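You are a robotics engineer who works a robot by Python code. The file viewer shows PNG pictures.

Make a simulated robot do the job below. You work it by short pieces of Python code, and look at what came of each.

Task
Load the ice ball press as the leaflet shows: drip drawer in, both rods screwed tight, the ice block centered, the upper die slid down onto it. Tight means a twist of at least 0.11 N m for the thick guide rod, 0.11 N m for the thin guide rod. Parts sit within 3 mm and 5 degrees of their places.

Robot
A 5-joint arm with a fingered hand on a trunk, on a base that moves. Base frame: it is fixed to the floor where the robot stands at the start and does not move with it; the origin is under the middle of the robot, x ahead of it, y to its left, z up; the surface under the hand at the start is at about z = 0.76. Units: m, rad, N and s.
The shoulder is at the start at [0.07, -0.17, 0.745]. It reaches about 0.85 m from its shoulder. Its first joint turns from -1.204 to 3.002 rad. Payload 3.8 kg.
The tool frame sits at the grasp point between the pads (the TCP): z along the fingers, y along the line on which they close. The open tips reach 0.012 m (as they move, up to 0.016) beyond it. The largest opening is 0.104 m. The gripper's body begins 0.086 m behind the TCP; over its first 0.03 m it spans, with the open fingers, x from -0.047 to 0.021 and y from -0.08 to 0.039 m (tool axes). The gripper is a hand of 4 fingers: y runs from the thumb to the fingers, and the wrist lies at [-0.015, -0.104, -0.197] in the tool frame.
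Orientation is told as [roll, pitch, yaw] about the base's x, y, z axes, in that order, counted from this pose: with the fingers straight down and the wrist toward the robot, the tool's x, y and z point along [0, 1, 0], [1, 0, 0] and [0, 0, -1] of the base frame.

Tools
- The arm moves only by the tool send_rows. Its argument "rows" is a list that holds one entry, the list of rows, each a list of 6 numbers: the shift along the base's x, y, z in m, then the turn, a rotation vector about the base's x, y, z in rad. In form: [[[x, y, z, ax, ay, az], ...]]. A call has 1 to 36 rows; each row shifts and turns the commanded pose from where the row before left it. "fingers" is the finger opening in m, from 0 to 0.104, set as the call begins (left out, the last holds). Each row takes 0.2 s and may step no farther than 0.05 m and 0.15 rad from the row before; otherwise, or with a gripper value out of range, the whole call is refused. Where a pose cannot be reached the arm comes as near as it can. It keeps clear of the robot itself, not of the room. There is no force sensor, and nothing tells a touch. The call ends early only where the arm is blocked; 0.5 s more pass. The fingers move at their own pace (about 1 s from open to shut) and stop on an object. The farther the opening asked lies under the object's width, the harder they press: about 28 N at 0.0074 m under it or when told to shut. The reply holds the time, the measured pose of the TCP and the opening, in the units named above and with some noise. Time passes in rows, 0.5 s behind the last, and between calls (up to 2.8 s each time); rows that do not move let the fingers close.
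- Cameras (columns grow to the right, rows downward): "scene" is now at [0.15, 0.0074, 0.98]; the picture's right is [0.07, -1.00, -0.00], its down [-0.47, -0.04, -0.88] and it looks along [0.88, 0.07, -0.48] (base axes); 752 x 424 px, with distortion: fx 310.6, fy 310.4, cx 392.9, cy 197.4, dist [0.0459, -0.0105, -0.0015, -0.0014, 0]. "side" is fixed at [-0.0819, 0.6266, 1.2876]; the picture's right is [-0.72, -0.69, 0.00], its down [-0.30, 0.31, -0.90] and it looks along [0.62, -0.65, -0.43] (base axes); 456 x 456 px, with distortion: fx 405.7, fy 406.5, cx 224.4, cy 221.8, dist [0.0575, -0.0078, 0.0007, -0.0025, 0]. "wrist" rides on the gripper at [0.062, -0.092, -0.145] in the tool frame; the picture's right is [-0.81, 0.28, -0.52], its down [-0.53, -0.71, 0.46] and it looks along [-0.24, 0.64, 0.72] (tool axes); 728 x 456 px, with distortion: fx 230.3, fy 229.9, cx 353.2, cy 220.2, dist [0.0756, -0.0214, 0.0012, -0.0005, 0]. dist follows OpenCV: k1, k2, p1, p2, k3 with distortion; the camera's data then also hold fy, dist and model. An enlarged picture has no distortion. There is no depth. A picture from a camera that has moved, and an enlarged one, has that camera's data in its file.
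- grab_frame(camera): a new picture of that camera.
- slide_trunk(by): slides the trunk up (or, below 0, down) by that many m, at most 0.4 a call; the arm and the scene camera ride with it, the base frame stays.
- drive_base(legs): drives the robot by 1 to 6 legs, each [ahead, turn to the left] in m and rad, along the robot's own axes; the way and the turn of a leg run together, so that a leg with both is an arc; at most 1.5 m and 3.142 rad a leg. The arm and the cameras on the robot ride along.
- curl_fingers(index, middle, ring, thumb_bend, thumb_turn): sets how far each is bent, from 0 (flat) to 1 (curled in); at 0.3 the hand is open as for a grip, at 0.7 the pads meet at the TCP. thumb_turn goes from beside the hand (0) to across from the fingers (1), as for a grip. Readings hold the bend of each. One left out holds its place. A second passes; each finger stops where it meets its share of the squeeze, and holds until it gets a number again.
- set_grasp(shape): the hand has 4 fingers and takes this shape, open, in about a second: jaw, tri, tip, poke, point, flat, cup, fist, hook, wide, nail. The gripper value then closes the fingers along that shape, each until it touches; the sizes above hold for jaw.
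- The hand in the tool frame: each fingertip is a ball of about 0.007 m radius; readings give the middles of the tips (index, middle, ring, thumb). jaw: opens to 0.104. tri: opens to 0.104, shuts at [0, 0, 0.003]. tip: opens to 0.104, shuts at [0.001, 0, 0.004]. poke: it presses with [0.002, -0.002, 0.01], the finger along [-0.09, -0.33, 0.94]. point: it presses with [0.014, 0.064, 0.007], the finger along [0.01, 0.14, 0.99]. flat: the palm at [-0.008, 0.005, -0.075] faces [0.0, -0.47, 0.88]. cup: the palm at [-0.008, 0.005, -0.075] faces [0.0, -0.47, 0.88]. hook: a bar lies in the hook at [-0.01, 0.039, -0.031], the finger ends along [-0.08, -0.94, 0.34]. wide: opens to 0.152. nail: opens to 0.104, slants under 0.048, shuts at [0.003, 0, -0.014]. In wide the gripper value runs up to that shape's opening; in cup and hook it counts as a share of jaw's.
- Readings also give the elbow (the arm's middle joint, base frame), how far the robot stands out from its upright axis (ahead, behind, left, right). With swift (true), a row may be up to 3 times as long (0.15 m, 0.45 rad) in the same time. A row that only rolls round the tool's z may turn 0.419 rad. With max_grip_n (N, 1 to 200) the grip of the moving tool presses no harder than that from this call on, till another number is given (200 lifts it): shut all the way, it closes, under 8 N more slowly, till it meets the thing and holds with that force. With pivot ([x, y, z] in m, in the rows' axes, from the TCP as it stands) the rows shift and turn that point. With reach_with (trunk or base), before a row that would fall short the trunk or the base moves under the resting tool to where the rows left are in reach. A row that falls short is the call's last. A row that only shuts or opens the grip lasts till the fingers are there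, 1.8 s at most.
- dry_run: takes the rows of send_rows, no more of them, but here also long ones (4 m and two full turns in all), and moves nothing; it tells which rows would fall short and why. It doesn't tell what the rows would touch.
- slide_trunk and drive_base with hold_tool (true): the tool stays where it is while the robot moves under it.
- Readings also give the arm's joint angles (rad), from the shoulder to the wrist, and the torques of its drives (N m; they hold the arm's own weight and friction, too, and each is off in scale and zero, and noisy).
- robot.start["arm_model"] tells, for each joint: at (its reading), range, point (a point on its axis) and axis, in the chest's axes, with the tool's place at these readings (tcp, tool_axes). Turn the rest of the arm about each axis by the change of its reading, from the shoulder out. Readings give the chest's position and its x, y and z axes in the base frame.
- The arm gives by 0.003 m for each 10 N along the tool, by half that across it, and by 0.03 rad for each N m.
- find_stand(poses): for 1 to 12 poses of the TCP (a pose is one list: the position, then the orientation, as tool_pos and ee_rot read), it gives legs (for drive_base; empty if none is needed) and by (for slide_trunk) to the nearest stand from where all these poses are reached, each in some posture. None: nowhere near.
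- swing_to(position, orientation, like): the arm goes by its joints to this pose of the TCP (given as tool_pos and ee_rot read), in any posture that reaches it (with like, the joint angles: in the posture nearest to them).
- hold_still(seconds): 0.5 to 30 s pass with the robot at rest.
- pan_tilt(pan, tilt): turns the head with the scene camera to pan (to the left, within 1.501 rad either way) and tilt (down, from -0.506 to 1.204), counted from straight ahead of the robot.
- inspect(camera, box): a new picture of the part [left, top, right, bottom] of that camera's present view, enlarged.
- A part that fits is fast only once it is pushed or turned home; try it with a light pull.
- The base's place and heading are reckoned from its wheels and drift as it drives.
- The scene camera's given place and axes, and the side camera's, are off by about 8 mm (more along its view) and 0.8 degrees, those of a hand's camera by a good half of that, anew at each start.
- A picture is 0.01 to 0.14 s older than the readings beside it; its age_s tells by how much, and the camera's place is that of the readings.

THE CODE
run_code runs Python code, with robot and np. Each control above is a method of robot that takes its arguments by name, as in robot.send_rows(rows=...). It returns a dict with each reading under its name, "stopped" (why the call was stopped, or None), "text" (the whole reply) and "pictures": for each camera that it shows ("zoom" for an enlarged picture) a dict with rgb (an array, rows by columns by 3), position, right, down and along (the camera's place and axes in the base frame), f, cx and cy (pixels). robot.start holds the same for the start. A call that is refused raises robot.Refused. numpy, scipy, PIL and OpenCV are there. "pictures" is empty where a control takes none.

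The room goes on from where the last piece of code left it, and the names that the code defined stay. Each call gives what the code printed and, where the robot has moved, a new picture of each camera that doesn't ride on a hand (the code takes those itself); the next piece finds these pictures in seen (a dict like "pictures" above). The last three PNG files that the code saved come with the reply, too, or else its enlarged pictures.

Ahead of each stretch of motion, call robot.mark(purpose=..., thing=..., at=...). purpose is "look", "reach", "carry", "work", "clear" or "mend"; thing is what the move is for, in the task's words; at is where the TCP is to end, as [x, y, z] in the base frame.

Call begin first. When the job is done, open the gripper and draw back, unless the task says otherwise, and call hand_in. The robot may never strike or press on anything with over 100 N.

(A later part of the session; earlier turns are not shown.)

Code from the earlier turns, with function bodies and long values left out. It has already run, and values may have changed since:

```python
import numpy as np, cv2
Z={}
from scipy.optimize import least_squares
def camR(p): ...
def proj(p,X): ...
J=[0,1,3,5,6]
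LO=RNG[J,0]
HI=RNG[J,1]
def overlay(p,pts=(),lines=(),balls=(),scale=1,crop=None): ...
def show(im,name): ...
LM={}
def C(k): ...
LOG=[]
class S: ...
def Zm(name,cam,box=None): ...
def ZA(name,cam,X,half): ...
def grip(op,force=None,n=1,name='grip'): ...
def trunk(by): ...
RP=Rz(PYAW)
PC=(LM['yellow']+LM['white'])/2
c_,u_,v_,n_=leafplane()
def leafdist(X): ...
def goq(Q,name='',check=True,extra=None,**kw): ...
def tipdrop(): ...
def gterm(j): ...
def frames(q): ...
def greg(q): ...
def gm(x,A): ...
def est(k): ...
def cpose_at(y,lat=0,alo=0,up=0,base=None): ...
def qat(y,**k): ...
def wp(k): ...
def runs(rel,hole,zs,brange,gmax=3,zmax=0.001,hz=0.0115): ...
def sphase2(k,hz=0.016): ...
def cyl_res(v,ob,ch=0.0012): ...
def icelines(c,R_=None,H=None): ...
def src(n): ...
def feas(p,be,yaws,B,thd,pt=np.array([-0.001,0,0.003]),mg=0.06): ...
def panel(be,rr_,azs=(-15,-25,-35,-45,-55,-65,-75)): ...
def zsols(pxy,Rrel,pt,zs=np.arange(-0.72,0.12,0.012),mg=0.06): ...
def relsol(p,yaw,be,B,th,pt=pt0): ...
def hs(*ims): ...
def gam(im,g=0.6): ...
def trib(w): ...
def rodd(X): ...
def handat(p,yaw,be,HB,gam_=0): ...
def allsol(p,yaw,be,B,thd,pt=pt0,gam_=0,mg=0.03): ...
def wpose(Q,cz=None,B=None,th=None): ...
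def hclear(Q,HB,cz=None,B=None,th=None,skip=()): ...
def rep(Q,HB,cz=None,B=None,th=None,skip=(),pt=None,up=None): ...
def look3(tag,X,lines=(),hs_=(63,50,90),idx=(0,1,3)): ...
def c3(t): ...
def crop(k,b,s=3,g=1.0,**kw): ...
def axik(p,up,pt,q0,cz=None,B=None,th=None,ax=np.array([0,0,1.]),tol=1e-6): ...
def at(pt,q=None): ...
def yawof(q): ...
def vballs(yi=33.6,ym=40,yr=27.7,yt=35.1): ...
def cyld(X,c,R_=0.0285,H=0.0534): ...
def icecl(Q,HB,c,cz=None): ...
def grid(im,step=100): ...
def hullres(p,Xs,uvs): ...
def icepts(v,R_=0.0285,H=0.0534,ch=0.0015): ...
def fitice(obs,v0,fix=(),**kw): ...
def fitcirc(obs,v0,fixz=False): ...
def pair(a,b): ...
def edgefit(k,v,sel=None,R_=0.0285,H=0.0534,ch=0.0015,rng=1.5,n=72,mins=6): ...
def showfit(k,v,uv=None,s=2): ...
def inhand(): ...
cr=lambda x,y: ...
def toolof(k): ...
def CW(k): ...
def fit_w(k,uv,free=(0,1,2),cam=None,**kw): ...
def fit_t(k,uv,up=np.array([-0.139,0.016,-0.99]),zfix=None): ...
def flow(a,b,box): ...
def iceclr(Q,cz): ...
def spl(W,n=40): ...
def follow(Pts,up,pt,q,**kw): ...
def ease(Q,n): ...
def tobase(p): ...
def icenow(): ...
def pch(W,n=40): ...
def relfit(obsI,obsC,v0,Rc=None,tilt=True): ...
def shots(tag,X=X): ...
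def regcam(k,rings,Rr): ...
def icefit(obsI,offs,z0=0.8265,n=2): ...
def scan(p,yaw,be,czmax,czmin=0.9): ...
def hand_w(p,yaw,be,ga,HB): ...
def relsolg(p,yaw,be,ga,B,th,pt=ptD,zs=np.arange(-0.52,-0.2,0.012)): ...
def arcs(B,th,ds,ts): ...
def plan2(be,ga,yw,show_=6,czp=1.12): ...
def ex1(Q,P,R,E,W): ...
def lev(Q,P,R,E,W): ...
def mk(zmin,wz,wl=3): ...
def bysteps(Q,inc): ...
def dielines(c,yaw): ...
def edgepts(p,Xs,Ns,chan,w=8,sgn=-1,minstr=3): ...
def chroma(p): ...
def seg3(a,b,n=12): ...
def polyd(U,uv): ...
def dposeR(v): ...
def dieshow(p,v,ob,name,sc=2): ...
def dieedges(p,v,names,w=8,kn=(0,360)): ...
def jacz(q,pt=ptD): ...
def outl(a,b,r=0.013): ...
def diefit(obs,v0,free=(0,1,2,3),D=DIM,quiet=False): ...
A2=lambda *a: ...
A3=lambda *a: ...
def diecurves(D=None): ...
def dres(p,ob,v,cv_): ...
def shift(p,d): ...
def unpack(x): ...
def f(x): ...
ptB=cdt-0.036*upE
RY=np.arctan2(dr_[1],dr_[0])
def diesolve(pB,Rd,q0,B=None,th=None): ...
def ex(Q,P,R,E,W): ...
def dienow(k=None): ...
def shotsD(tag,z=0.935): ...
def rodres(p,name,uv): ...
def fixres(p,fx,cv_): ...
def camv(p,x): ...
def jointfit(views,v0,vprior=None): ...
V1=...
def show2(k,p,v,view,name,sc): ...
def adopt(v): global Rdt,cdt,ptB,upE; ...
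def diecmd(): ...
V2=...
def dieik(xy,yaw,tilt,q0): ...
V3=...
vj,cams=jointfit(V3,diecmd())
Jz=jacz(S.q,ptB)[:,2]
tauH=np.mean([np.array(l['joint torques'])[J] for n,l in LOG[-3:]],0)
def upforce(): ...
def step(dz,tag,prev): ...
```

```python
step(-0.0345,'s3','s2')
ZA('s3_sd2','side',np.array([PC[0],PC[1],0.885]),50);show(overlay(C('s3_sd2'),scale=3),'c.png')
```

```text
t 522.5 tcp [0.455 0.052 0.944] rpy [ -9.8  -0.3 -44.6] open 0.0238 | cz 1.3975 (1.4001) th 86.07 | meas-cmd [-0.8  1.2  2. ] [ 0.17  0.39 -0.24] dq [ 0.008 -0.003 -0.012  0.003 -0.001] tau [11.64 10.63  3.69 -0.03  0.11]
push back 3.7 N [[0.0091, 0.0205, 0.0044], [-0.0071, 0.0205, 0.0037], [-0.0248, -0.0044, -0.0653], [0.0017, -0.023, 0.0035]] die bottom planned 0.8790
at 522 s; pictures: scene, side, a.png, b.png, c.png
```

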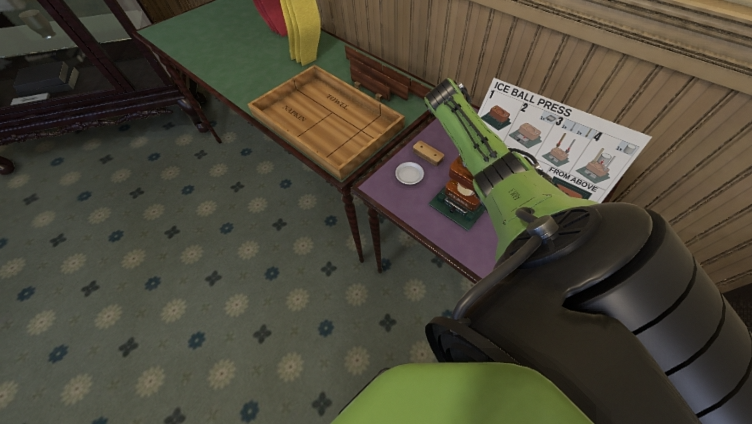

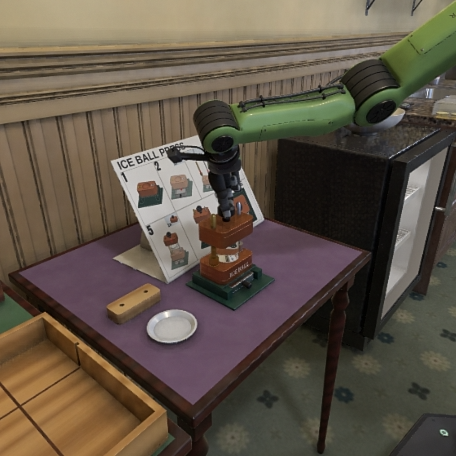

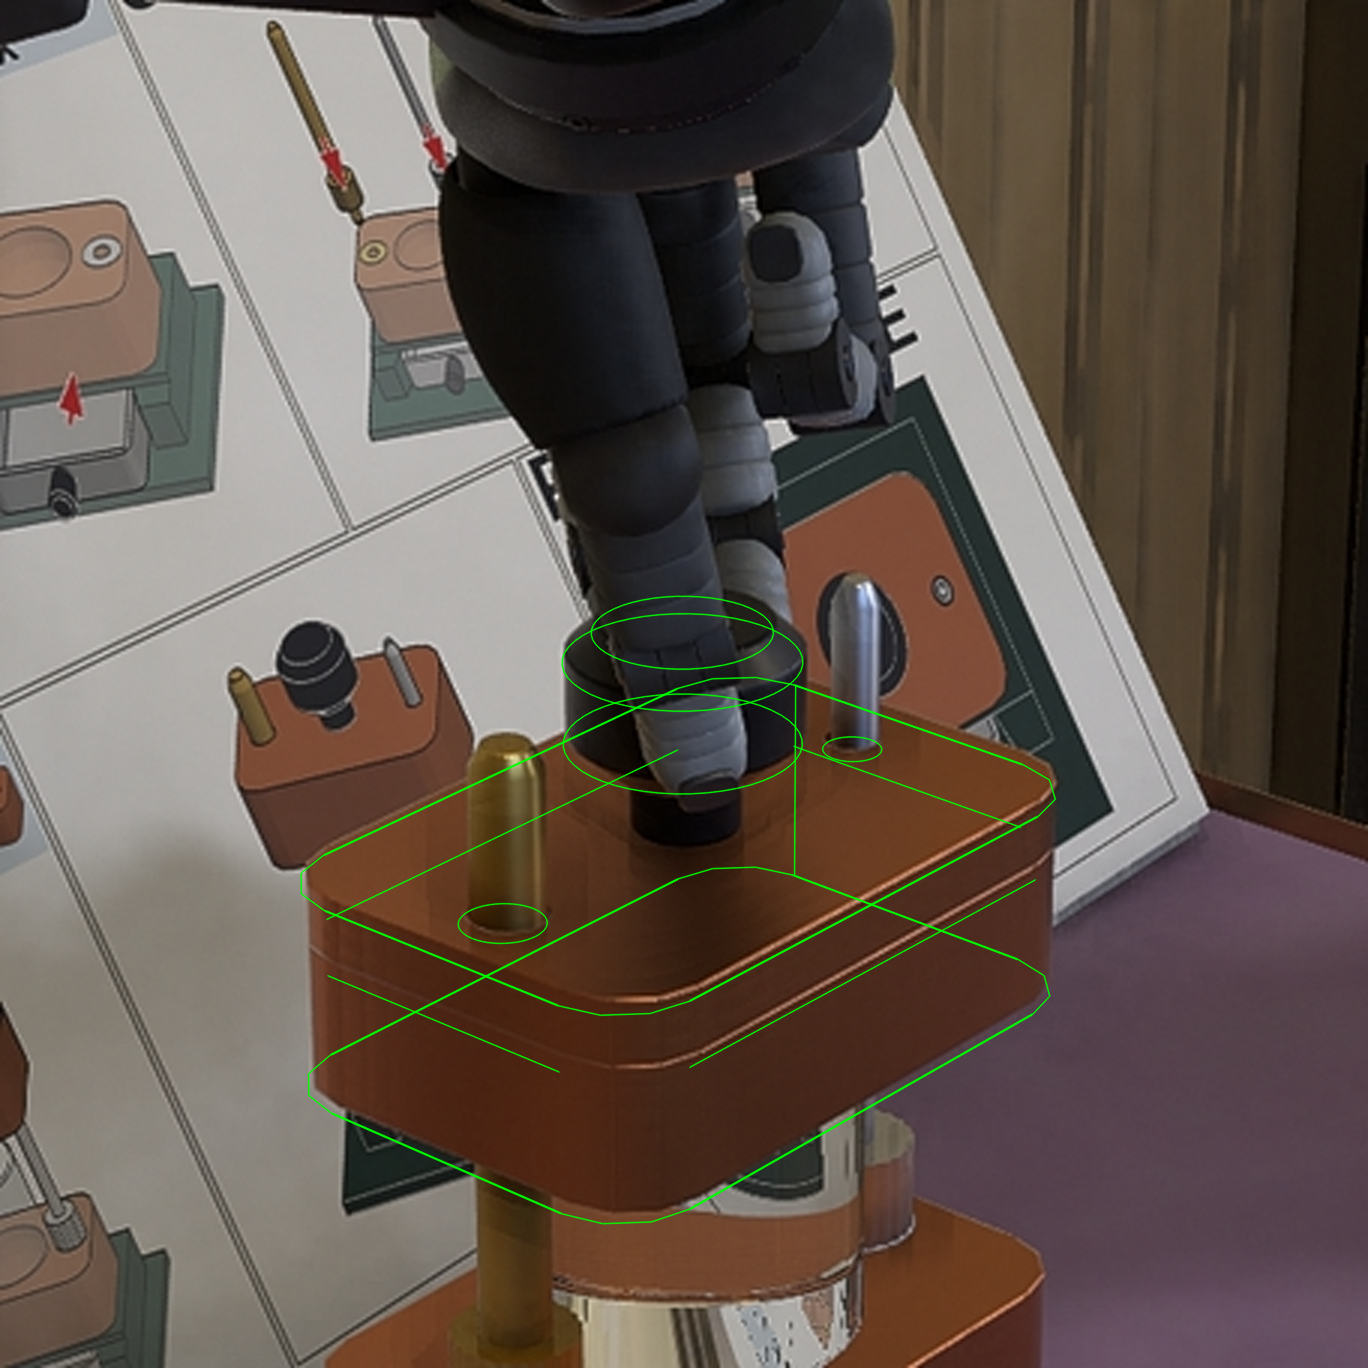

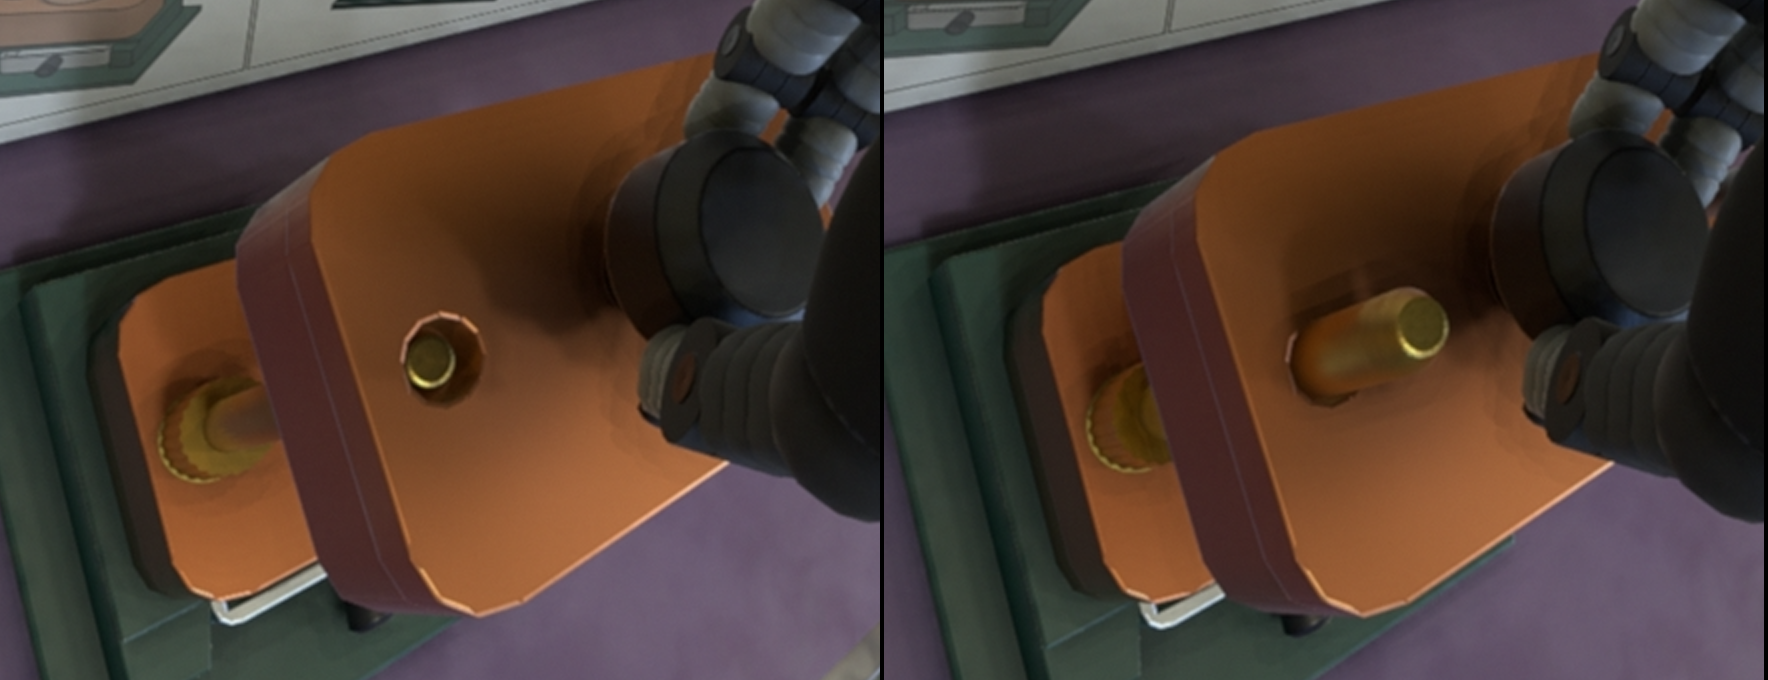

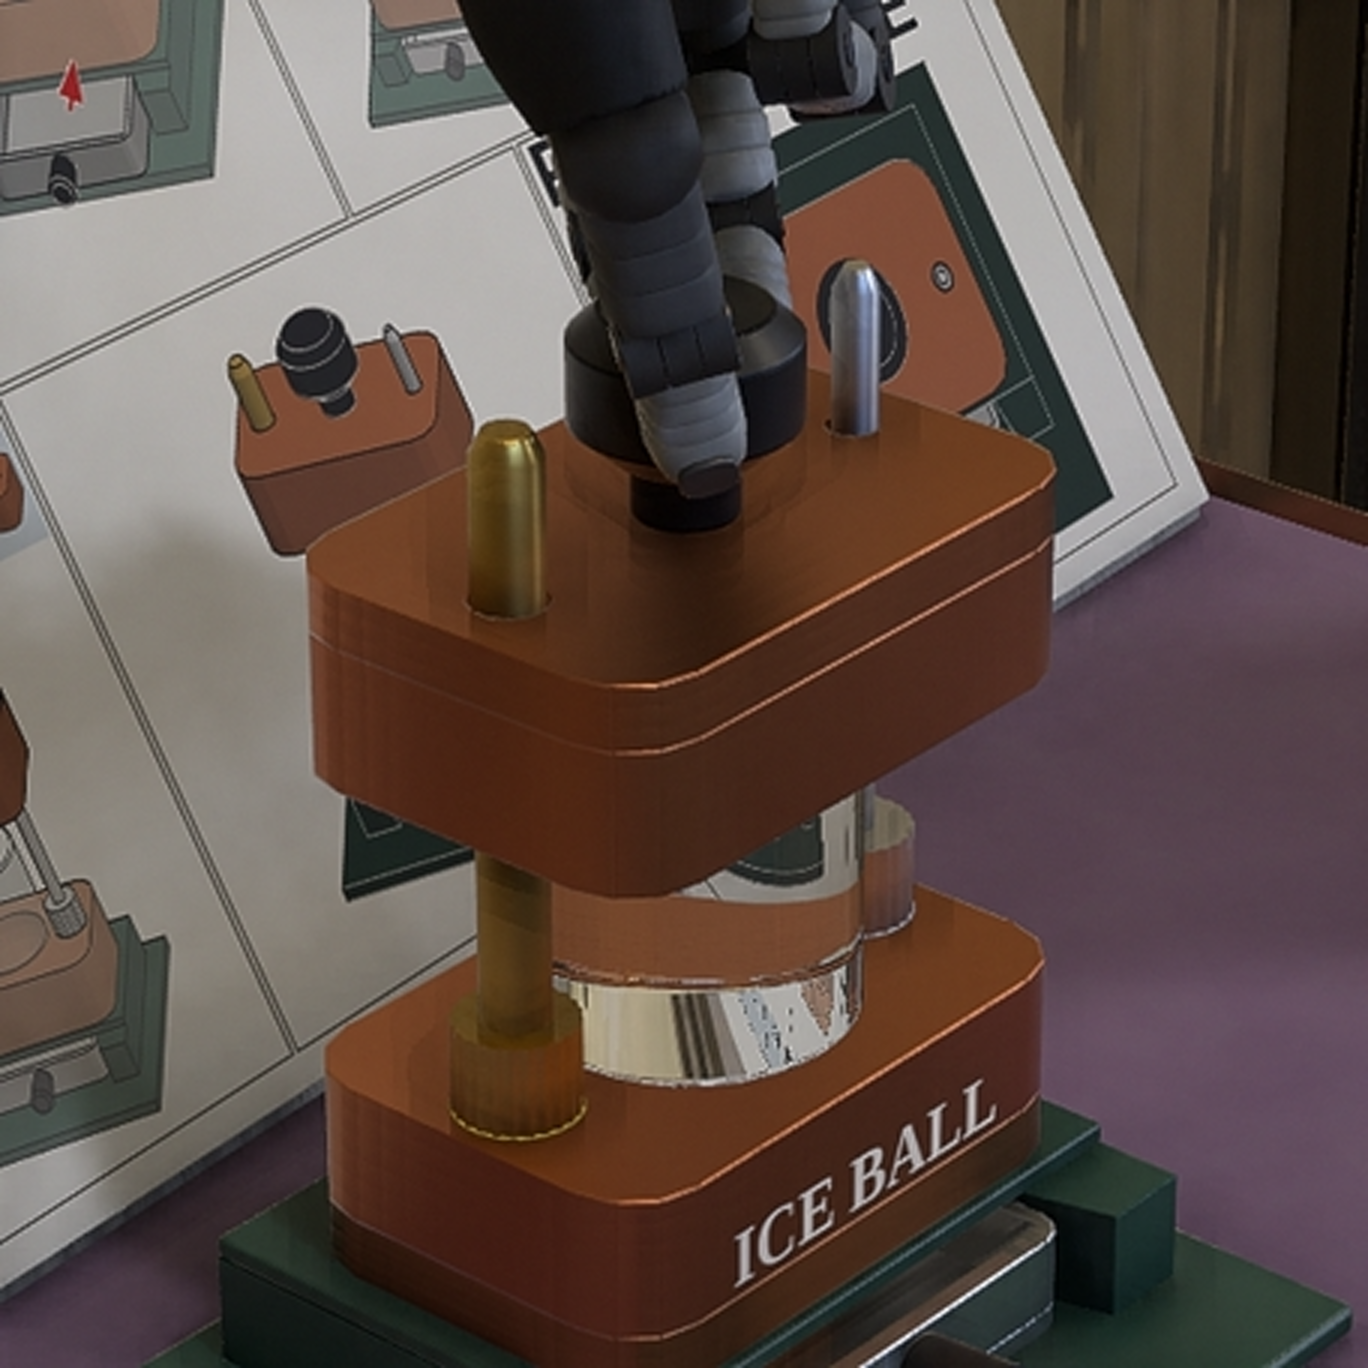

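```python
tp=S.r['tool_pos']
robot.mark(purpose='clear',thing='upper die',at=[float(tp[0]),float(tp[1]),float(tp[2]+0.07)])
grip(0.052,name='release die')
ZA('t1_sd','side',np.array([PC[0],PC[1],0.885]),50);Zm('t1_w','wrist',[150,170,490,383])
show(hs(crop('s3_sd2',(70,0,400,456),2.5),crop('t1_sd',(70,0,400,456),2.5)),'a.png');show(overlay(C('t1_w'),scale=2),'b.png')
print(flow('s3_sd2','t1_sd',(100,170,360,290)),flow('s3_sd2','t1_sd',(190,300,300,370)))
```

```text
t 524.2 tcp [0.454 0.051 0.942] rpy [ -9.8  -0.3 -44.6] open 0.0519 | cz 1.3975 (1.4006) th 86.07 | meas-cmd [-1.5  0.1  0.4] [ 0.17  0.39 -0.25] dq [ 0.01  -0.005 -0.019  0.008 -0.001] tau [10.51 10.59  2.55 -0.17  0.07]
   tips [[0.009, 0.0332, 0.0043], [-0.009, 0.0331, 0.0043], [-0.0254, -0.0066, -0.0558], [0.0, -0.0358, 0.0032]] [0.49, 0.5, 0.95, 0.5, 1.0]
Traceback (most recent call last):
  File "code338", line 5, in <module>
    show(hs(crop('s3_sd2',(70,0,400,456),2.5),crop('t1_sd',(70,0,400,456),2.5)),'a.png');show(overlay(C('t1_w'),scale=2),'b.png')
            ~~~~^^^^^^^^^^^^^^^^^^^^^^^^^^^^^
  File "code240", line 2, in crop
    return gam(overlay(C(k),scale=s,crop=b,**kw),g)
               ~~~~~~~^^^^^^^^^^^^^^^^^^^^^^^^^^
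  File "code15", line 11, in overlay
    if crop is not None: im=im[crop[1]*scale:crop[3]*scale,crop[0]*scale:crop[2]*scale]
                            ~~^^^^^^^^^^^^^^^^^^^^^^^^^^^^^^^^^^^^^^^^^^^^^^^^^^^^^^^^^
TypeError: slice indices must be integers or None or have an __index__ method
at 524 s; pictures: scene, side, 1862_zoom.png, 1863_zoom.png
```

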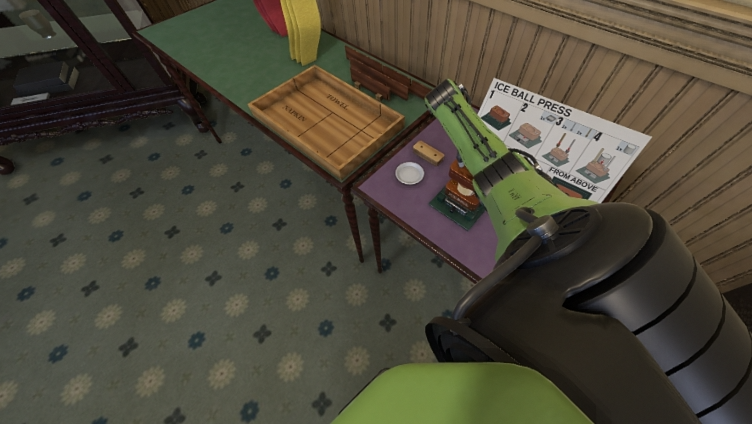

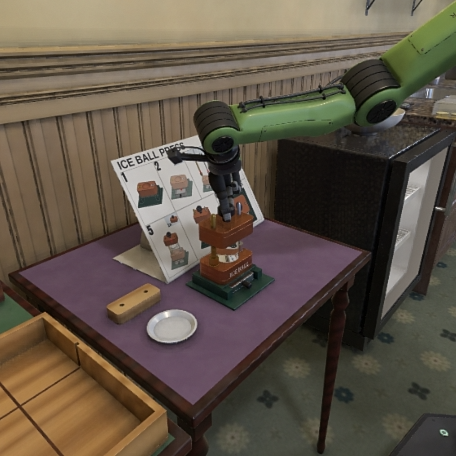

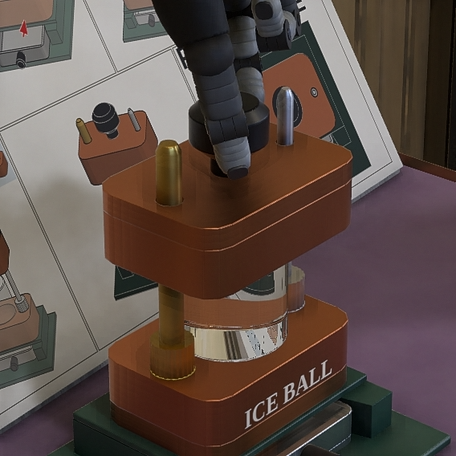

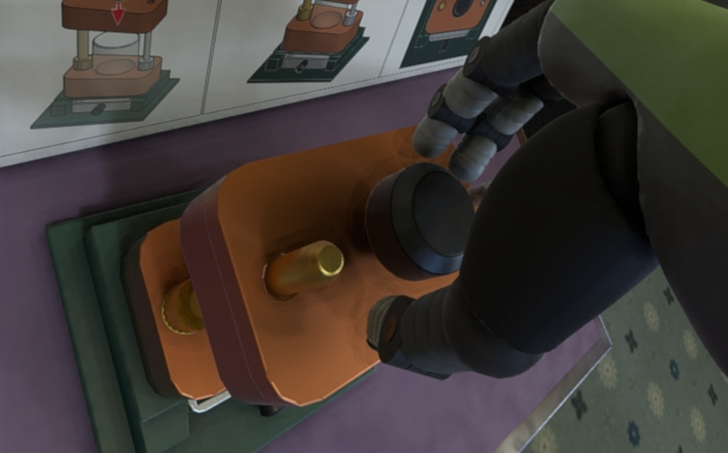

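```python
print(flow('s3_sd2','t1_sd',(100,200,360,290)),flow('s3_sd2','t1_sd',(190,300,300,370)))
czN=S.cz+0.07
p0=wpose(S.q,czN)[0][0];tgt=p0+[-0.13,0.02,0.03]
def f(q):
    Pw=wpose(q,czN)[0][0];return np.r_[(Pw-tgt)*20,q-S.q]
qE=least_squares(f,S.q,bounds=(LO+0.1,HI-0.1)).x
Qe=ease(S.q+np.linspace(0,1,9)[:,None]*(qE-S.q),7);rep(Qe,trib(0.118),czN,skip=('ice',))
Pw,Rw,_,_=wpose(Qe,czN);HB_=trib(0.118);Xh=Pw[:,None]+np.einsum('nij,kj->nki',Rw,HB_[:,:3]);print('above knob top',((Xh[...,2]-HB_[:,3]).min(1)-0.951).round(3))
assert ((Xh[...,2]-HB_[:,3]).min()-0.951)>0.025
robot.mark(purpose='clear',thing='upper die',at=tobase(Pw[-1]))
trunk(0.07)
goq(Qe,'draw back',fingers=0.104)
ZA('u_sd','side',np.array([PC[0],PC[1],0.865]),56);ZA('u_sc','scene',np.array([PC[0]-0.01,PC[1],0.86]),66);ZA('u_w','wrist',np.array([PC[0],PC[1],0.87]),150)
show(overlay(C('u_sd'),scale=3),'a.png');show(overlay(C('u_sc'),scale=2),'b.png');show(overlay(C('u_w'),scale=2),'c.png')
```

```text
(array([0.1 , 0.02], dtype=float32), 0.996) (array([-0.05, -0.03], dtype=float32), 0.998)
Traceback (most recent call last):
  File "code235", line 12, in rep
    Pw,Rw,_,_=wpose(Q,cz,B,th);D=hclear(Q,HB,cz,B,th,skip);b,g,y=bgy(Rw);pt=np.zeros(3) if pt is None else pt
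                                 ~~~~~~^^^^^^^^^^^^^^^^^^^
  File "code235", line 10, in hclear
    D=envdist(X,tuple(skip)+('thick',));D['rods']=rodd(X);return {k:(v-r).min(1) for k,v in D.items()}
  File "code132", line 10, in envdist
    D={'table':X[...,2]-0.7615,'leaf':leafdist(X),
                                      ~~~~~~~~^^^
  File "code50", line 9, in leafdist
    d=X-LF0;a=d@u_;b=-(d@v_);return np.sqrt(np.maximum(0,np.maximum(-a,a-LFW))**2+np.maximum(0,np.maximum(-b,b-LFH))**2+(d@n_)**2)
                                                                                                                         ~^~~
numpy._core._exceptions._UFuncNoLoopError: ufunc 'matmul' did not contain a loop with signature matching types (dtype('float64'), dtype('<U5')) -> None
at 524 s; pictures: none, as the robot has not moved
```

```python
n_=np.cross(u_,v_);print(u_,v_,n_,leafdist(np.array([[0.696,0.167,1.024],[0.6,-0.27,0.768]])))
rep(Qe,trib(0.118),czN,skip=('ice',))
Pw,Rw,_,_=wpose(Qe,czN);HB_=trib(0.118);Xh=Pw[:,None]+np.einsum('nij,kj->nki',Rw,HB_[:,:3]);print('above knob top',((Xh[...,2]-HB_[:,3]).min(1)-0.951).round(3))
assert ((Xh[...,2]-HB_[:,3]).min()-0.951)>0.025 and min(v.min() for v in hclear(Qe,HB_,czN,skip=('ice',)).values())>0.03
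robot.mark(purpose='clear',thing='upper die',at=tobase(Pw[-1]))
trunk(0.07)
goq(Qe,'draw back',fingers=0.104)
ZA('u_sd','side',np.array([PC[0],PC[1],0.865]),56);ZA('u_sc','scene',np.array([PC[0]-0.01,PC[1],0.86]),66);ZA('u_w','wrist',np.array([PC[0],PC[1],0.87]),150)
show(overlay(C('u_sd'),scale=3),'a.png');show(overlay(C('u_sc'),scale=2),'b.png');show(overlay(C('u_w'),scale=2),'c.png')
```

```text
[ 0.122 -0.992  0.   ] [0.499 0.061 0.865] [-0.858 -0.106  0.503] [0.    0.003]
0 [0.463 0.046 1.01 ] b -9.6 g -0.7 yaw -45.6 [ 0.48  0.68  0.92 -1.85  1.76] rods 64 
1 [0.458 0.05  1.011] b -9.2 g -0.5 yaw -43.7 [ 0.45  0.68  0.97 -1.85  1.75] rods 65 
2 [0.443 0.06  1.012] b -8.0 g 0.0 yaw -37.9 [ 0.39  0.66  1.1  -1.86  1.72] rods 63 
3 [0.423 0.069 1.014] b -6.8 g 0.6 yaw -31.9 [ 0.33  0.65  1.24 -1.87  1.69] rods 64 
4 [0.401 0.075 1.017] b -5.7 g 1.2 yaw -26.0 [ 0.27  0.63  1.38 -1.88  1.65] rods 66 
5 [0.377 0.077 1.021] b -4.5 g 1.8 yaw -20.1 [ 0.2   0.62  1.52 -1.89  1.62] rods 70 
6 [0.351 0.077 1.026] b -3.4 g 2.5 yaw -14.4 [ 0.14  0.61  1.65 -1.9   1.59] rods 82 
7 [0.342 0.077 1.028] b -2.9 g 2.7 yaw -12.6 [ 0.12  0.6   1.69 -1.91  1.58] rods 88 
above knob top [0.048 0.048 0.049 0.05  0.053 0.056 0.061 0.063]
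t 525.6 tcp [0.454 0.052 1.011] rpy [ -9.9  -0.3 -44.5] open 0.0519 | cz 1.4675 (1.4696) th 86.07 | meas-cmd [-1.1  1.2 -0.4] [ 0.12  0.43 -0.07] dq [ 0.01  -0.003 -0.019  0.007 -0.002] tau [ 9.97 10.72  2.86 -0.3   0.08]
t 527.5 tcp [0.331 0.078 1.03 ] rpy [ -3.2   3.  -11.7] open 0.0947 | cz 1.4675 (1.4696) th 86.07 | meas-cmd [-2.7 -0.9  0.4] [-0.2   0.35 -0.35] dq [ 0.005 -0.004 -0.006 -0.004 -0.   ] tau [ 7.47  8.02  2.85 -0.06  0.06]
at 528 s; pictures: scene, side, a.png, b.png, c.png
```

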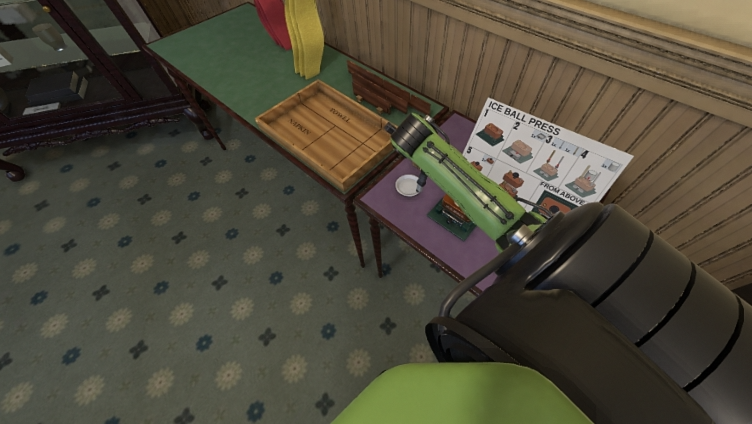

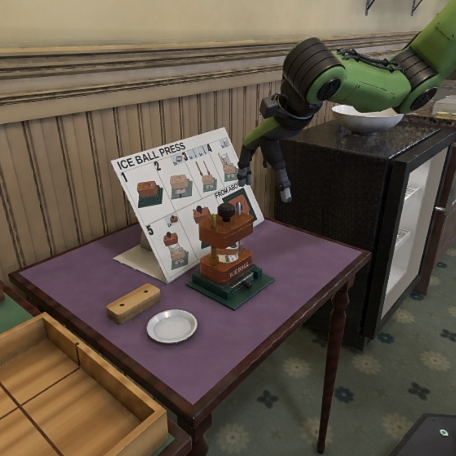

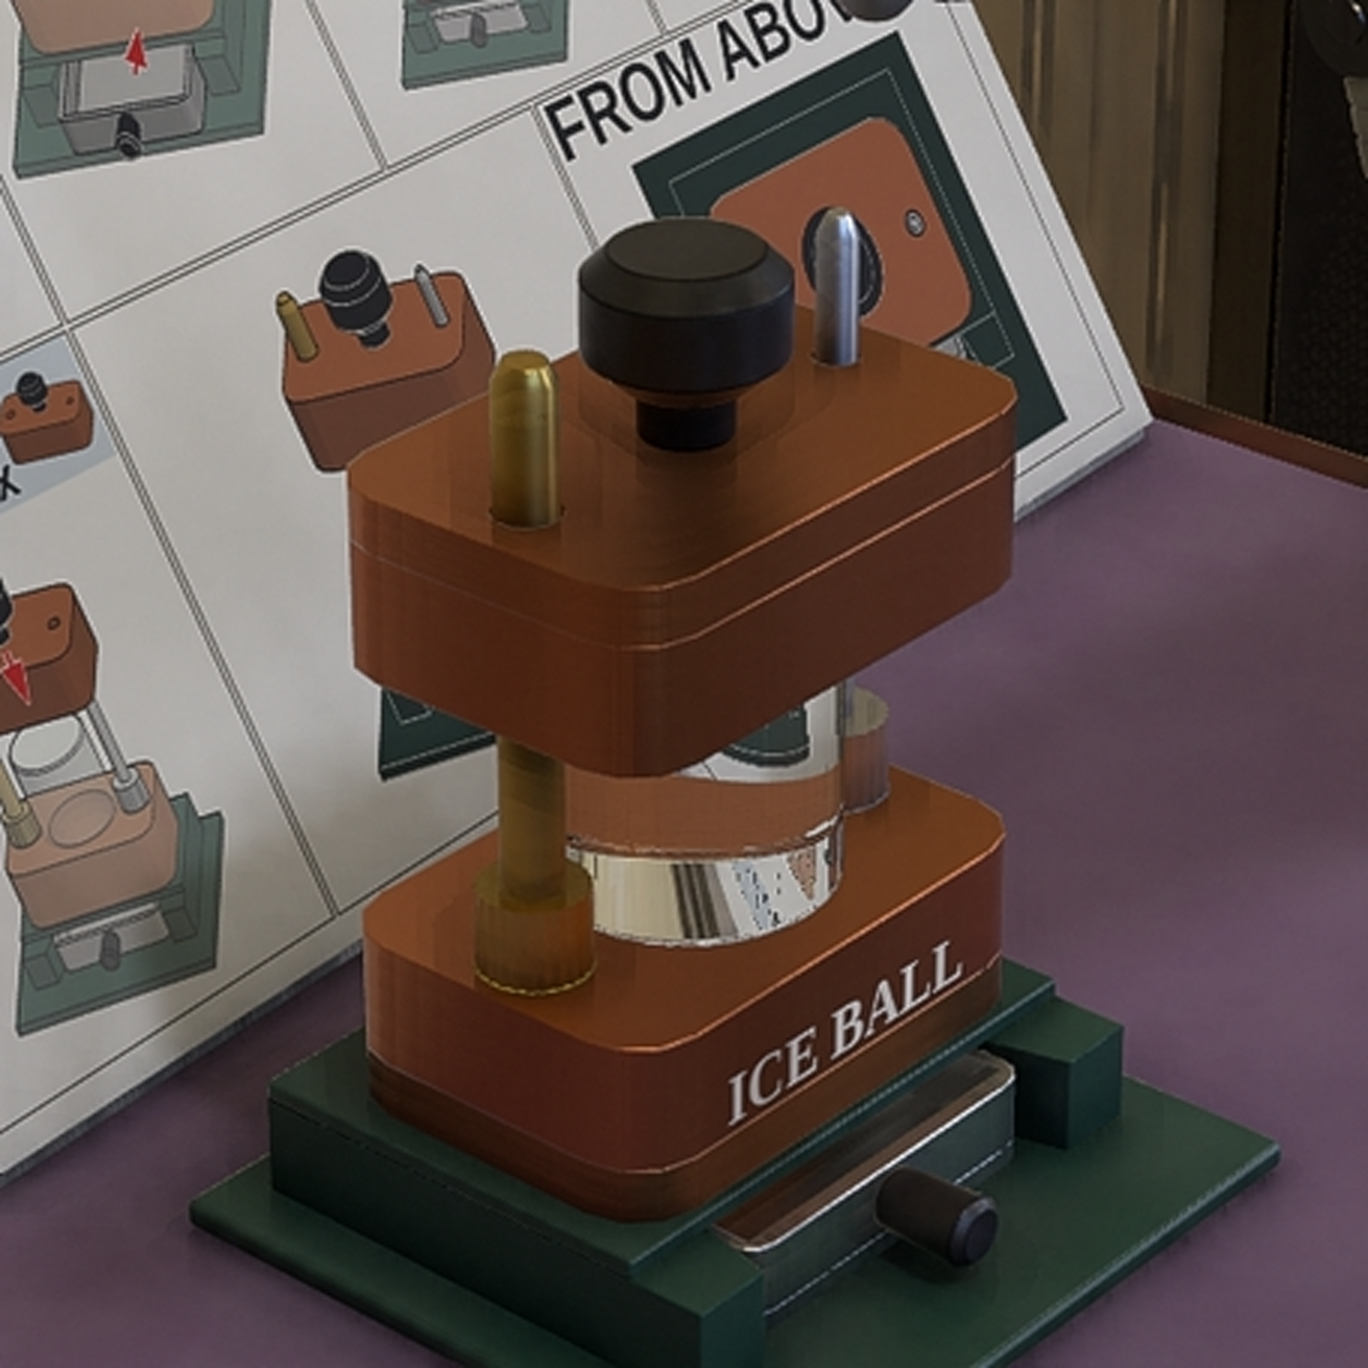

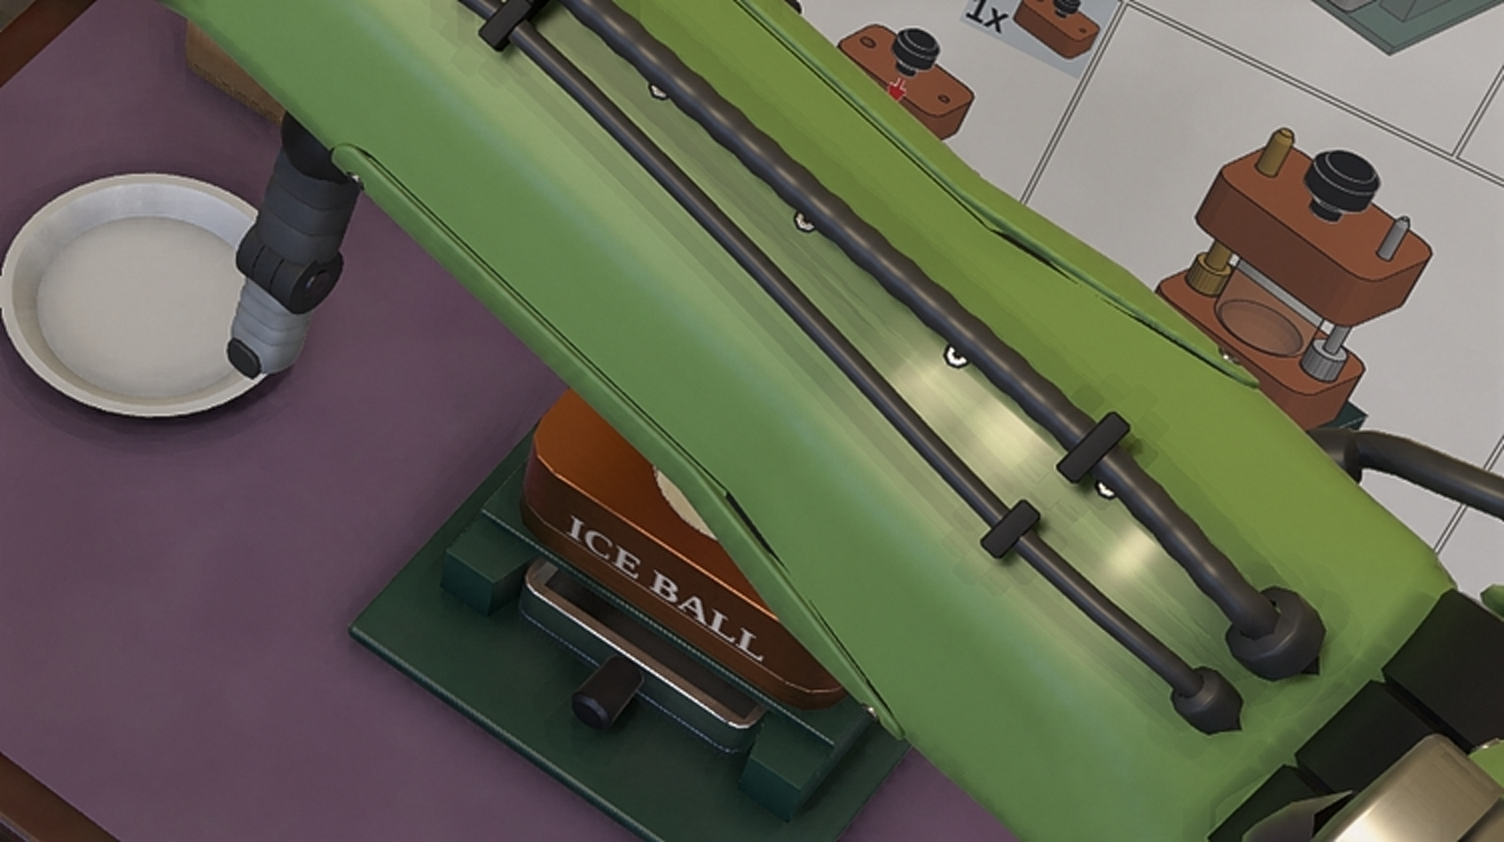

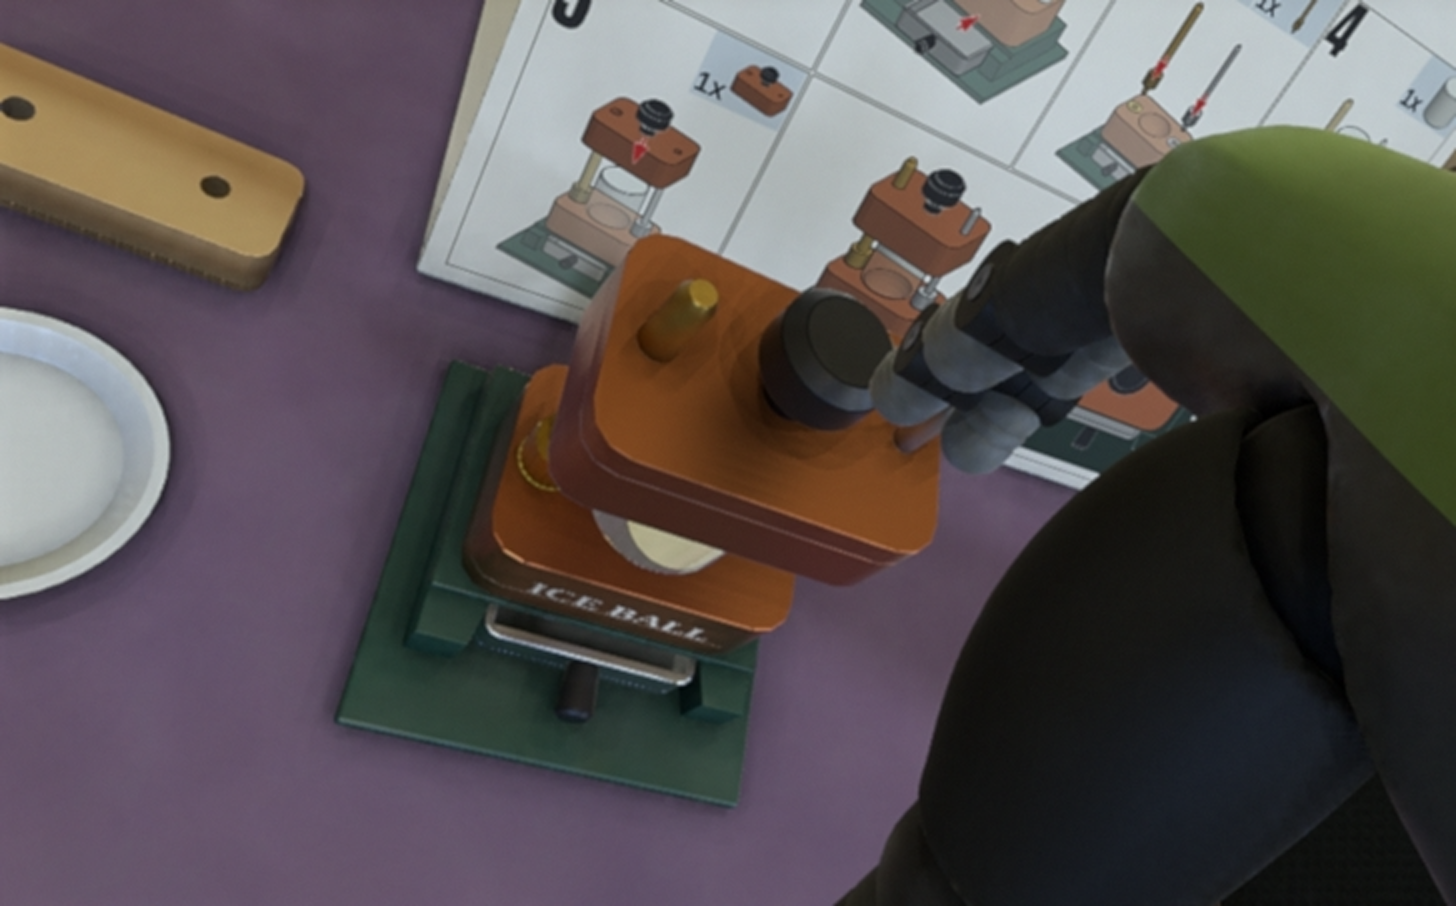

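```python
ZA('v_sd','side',np.array([PC[0],PC[1],0.885]),50)
print('die',flow('s3_sd2','v_sd',(100,200,360,290)),'ice',flow('s3_sd2','v_sd',(190,300,300,370)))
obsI={'u_sd':A3((842,700),(841,780),(840,870),(830,898),(795,924),(745,941),(690,947),(640,943),(600,932)),'u_w':A2((593,512),(605,537),(632,562),(665,573),(700,568),(724,553))}
icefit({'u_sd':obsI['u_sd']},{'u_sd':np.array([-0.93,0.75])}) if False else None
p=shift(C('u_sd'),np.array([0.00093,-0.00075,0]))
s=least_squares(lambda x:hullres(p,icepts(np.r_[PC[0]+x[0]*1e-3,PC[1]+x[1]*1e-3,0.8265,0,0]),obsI['u_sd']),[1.,0],jac='3-point',diff_step=None,x_scale=1.0) if False else None
g=lambda x:hullres(p,icepts(np.r_[PC[0]+x[0]*1e-3,PC[1]+x[1]*1e-3,0.8265,0,0]),obsI['u_sd'])
s=least_squares(g,np.array([1.,0]),jac=lambda x:np.stack([(g(x+d)-g(x-d))/0.2 for d in np.eye(2)*0.1],1));print('ice off centre (mm)',s.x.round(2),'rms %.2f'%s.fun.std())
Vf={'u_sd':({'body':A3((348,468),(351,560),(355,664),(450,712),(585,769),(625,777),(665,773),(800,700),(900,645),(1000,590),(1012,575),(1014,480),(1016,397),(1000,372),(900,336),(470,403),(365,452)),
  'L-':A3((700,570),(800,518),(900,466),(1000,414)),'knob':A3((578,280),(580,335),(795,275),(793,335),(686,217),(686,391))},
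  {'y':A3((489,420),(491,490),(559,420),(561,490),(497,800),(566,800)),'w':A3((816,260),(815,340),(860,260),(859,340)),'L-':A3((700,1034),(850,947),(980,870)),'ry':A3((475,962),(490,984),(535,995),(580,984),(596,962))})}
vf,_=jointfit(Vf,np.r_[PC[0],PC[1],0.9165,RY,0,0])
ZA('v_dr','side',PC+[-0.04,0,-0.045],30);ZA('v_lf','wrist',LM['lf19'],60) if False else None
ks=[k for k in Z if isinstance(k,str) and Z[k]['cam']=='side'];print(len(ks))
def same(k,X_,r=0.03):
    p=C(k);u=proj(p,X_)[0];return u,p['f']
old=[k for k in ks if 40<proj(C(k),PC+[-0.06,0,-0.05])[0][0]<416 and 40<proj(C(k),PC+[-0.06,0,-0.05])[0][1]<416];print(old[:14])
show(overlay(C('v_dr'),scale=2),'a.png')
```

```text
die (array([ 0.19, -0.01], dtype=float32), 0.97) ice (array([-0.03, -0.02], dtype=float32), 0.996)
ice off centre (mm) [1.01 0.07] rms 0.19
['u_sd'] bottom middle-PC [ 1.72 -2.29] z 0.8800 yaw err -0.22 tilt [-0.27  0.43] | big [ 1.91 -2.33] small [ 1.58 -2.33] rms 0.27 sd [1.4  1.46 1.1  0.47 0.27 0.24]
     u_sd [-0.1  -0.72  0.23 -0.01 -0.04  0.  ]
140
['spress', 'side0', 'sarm', 'stable', '_side', 'c_sd', 'h_sd', 'ref', 'ref2', 'u_sd', 'v_dr']
at 531 s; pictures: a.png
```

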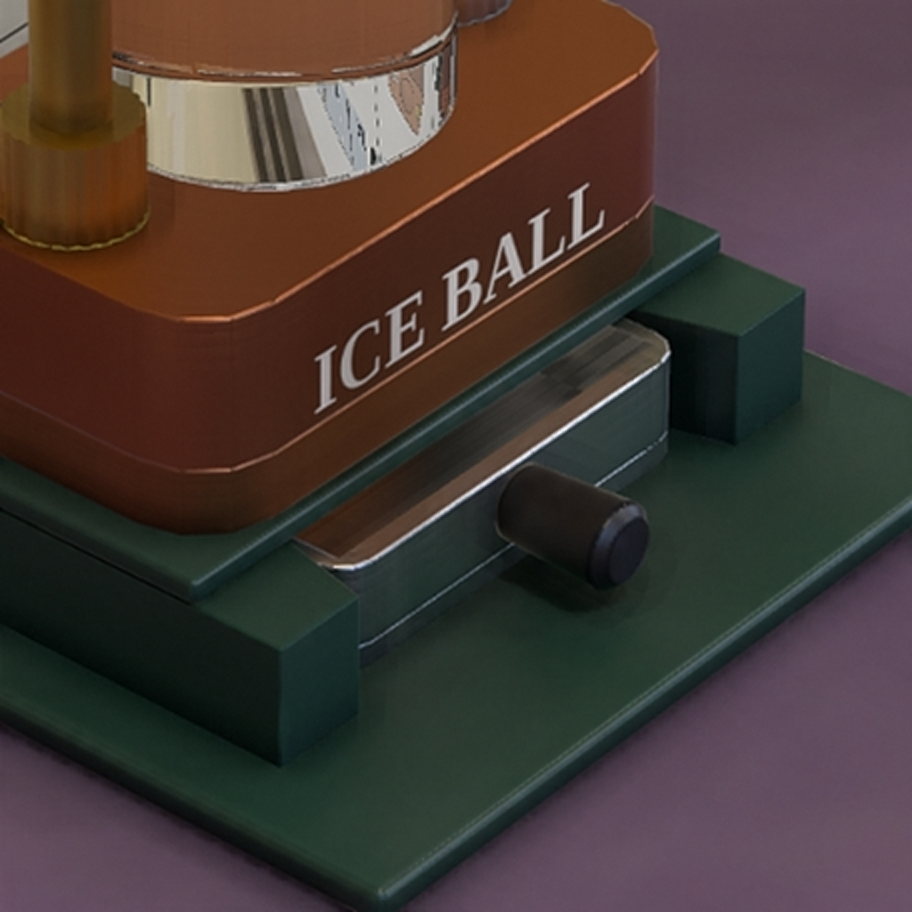

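```python
cands=[]
Xc=LM['lf19']*0.5+LM['lf22']*0.5
for k in Z:
    if not isinstance(k,str): continue
    try:
        p=C(k);d=(Xc-p['position'])@camR(p)[:,2]
        if d<=0 or p['cam']!='scene': continue
        u=proj(p,Xc)[0];H_,W_=p['rgb'].shape[:2]
        if 80<u[0]<W_-80 and 80<u[1]<H_-80: cands.append((round(p['f']/d/1000,2),k))
    except Exception as e: pass
print(sorted(cands)[::-1][:8])
def rect(k,O,a,b,w,h_,res=0.00016):
    p=C(k);gx,gy=np.meshgrid(np.arange(-w/2,w/2,res),np.arange(-h_/2,h_/2,res));X_=O+gx.ravel()[:,None]*a+gy.ravel()[:,None]*b
    U=proj(p,X_).astype(np.float32).reshape(*gx.shape,2);return cv2.remap(p['rgb'],U[...,0],U[...,1],cv2.INTER_CUBIC)
k=sorted(cands)[::-1][0][1]
im1=rect(k,Xc,u_,-v_,0.13,0.13)
ZA('v_w','wrist',PC+[-0.045,0,-0.04],70)
im2=rect('v_w',np.r_[(PC+RP@[-0.03,0,0])[:2],0.7835],-RP[:,1],-RP[:,0],0.17,0.13)
show(gam(hs(im1,im2),0.7),'a.png')
```

```text
[(np.float64(2.66), 'lf_sc3'), (np.float64(2.65), 'l2'), (np.float64(1.18), 'c_leaf'), (np.float64(1.14), 't2_leaf'), (np.float64(1.13), 'm2_sc'), (np.float64(1.1), 'u1_leaf'), (np.float64(1.07), 's1_leaf'), (np.float64(1.04), 'd_leaf')]
at 533 s; pictures: a.png
```

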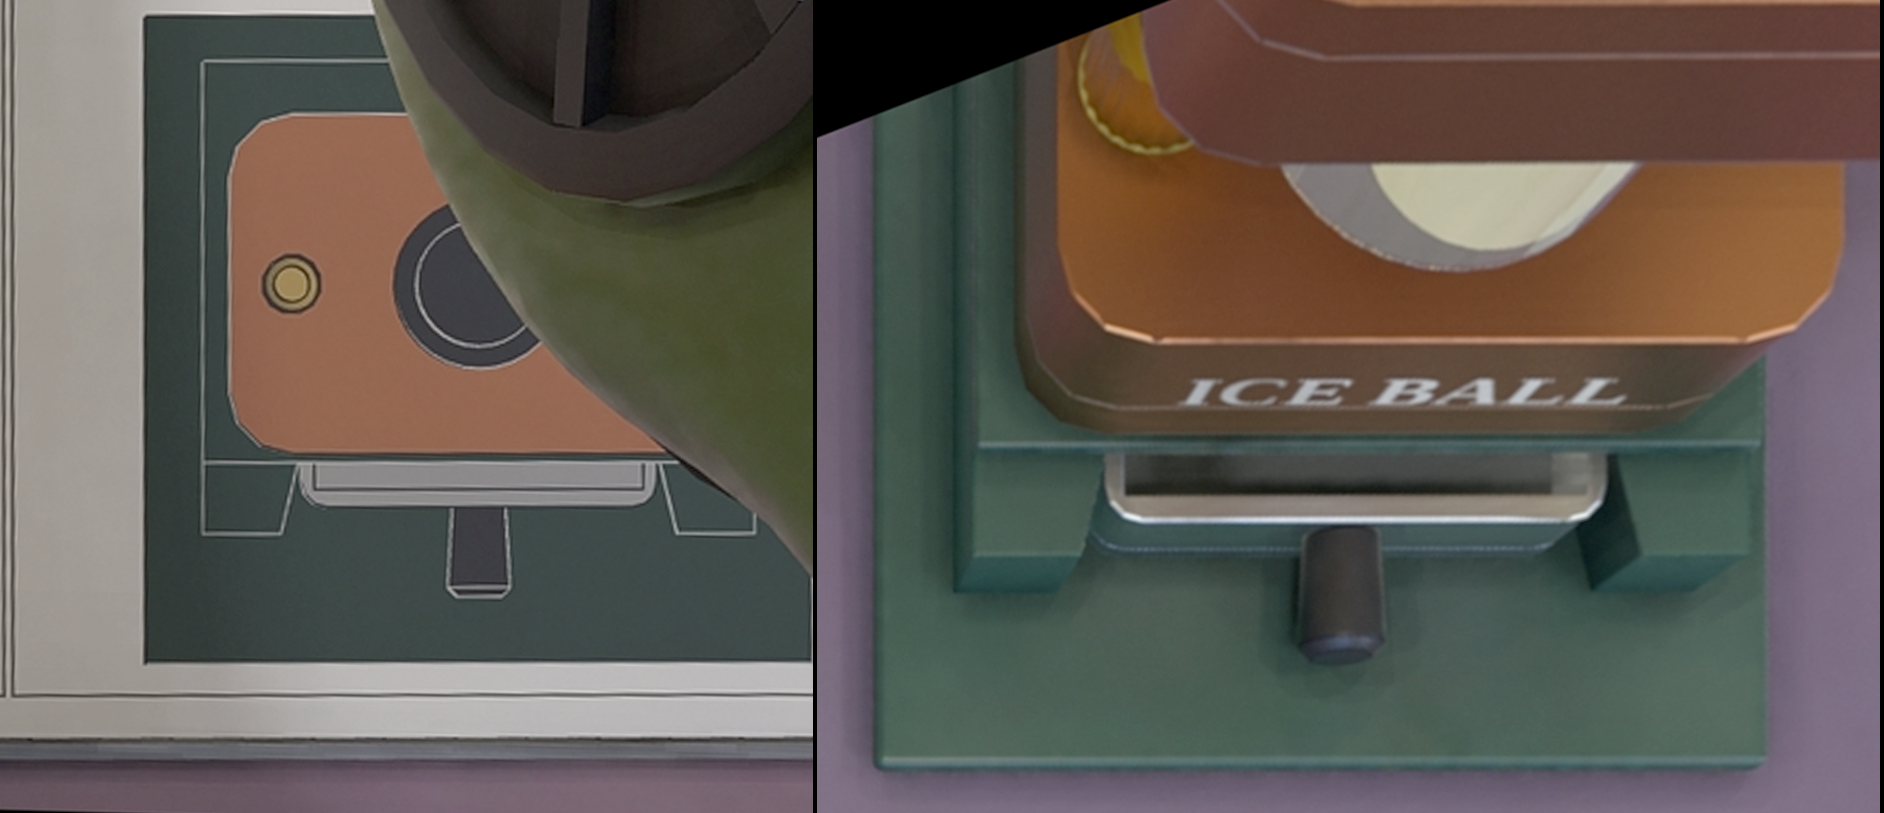

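Request:
hand_in()

```text
Handed in.
```

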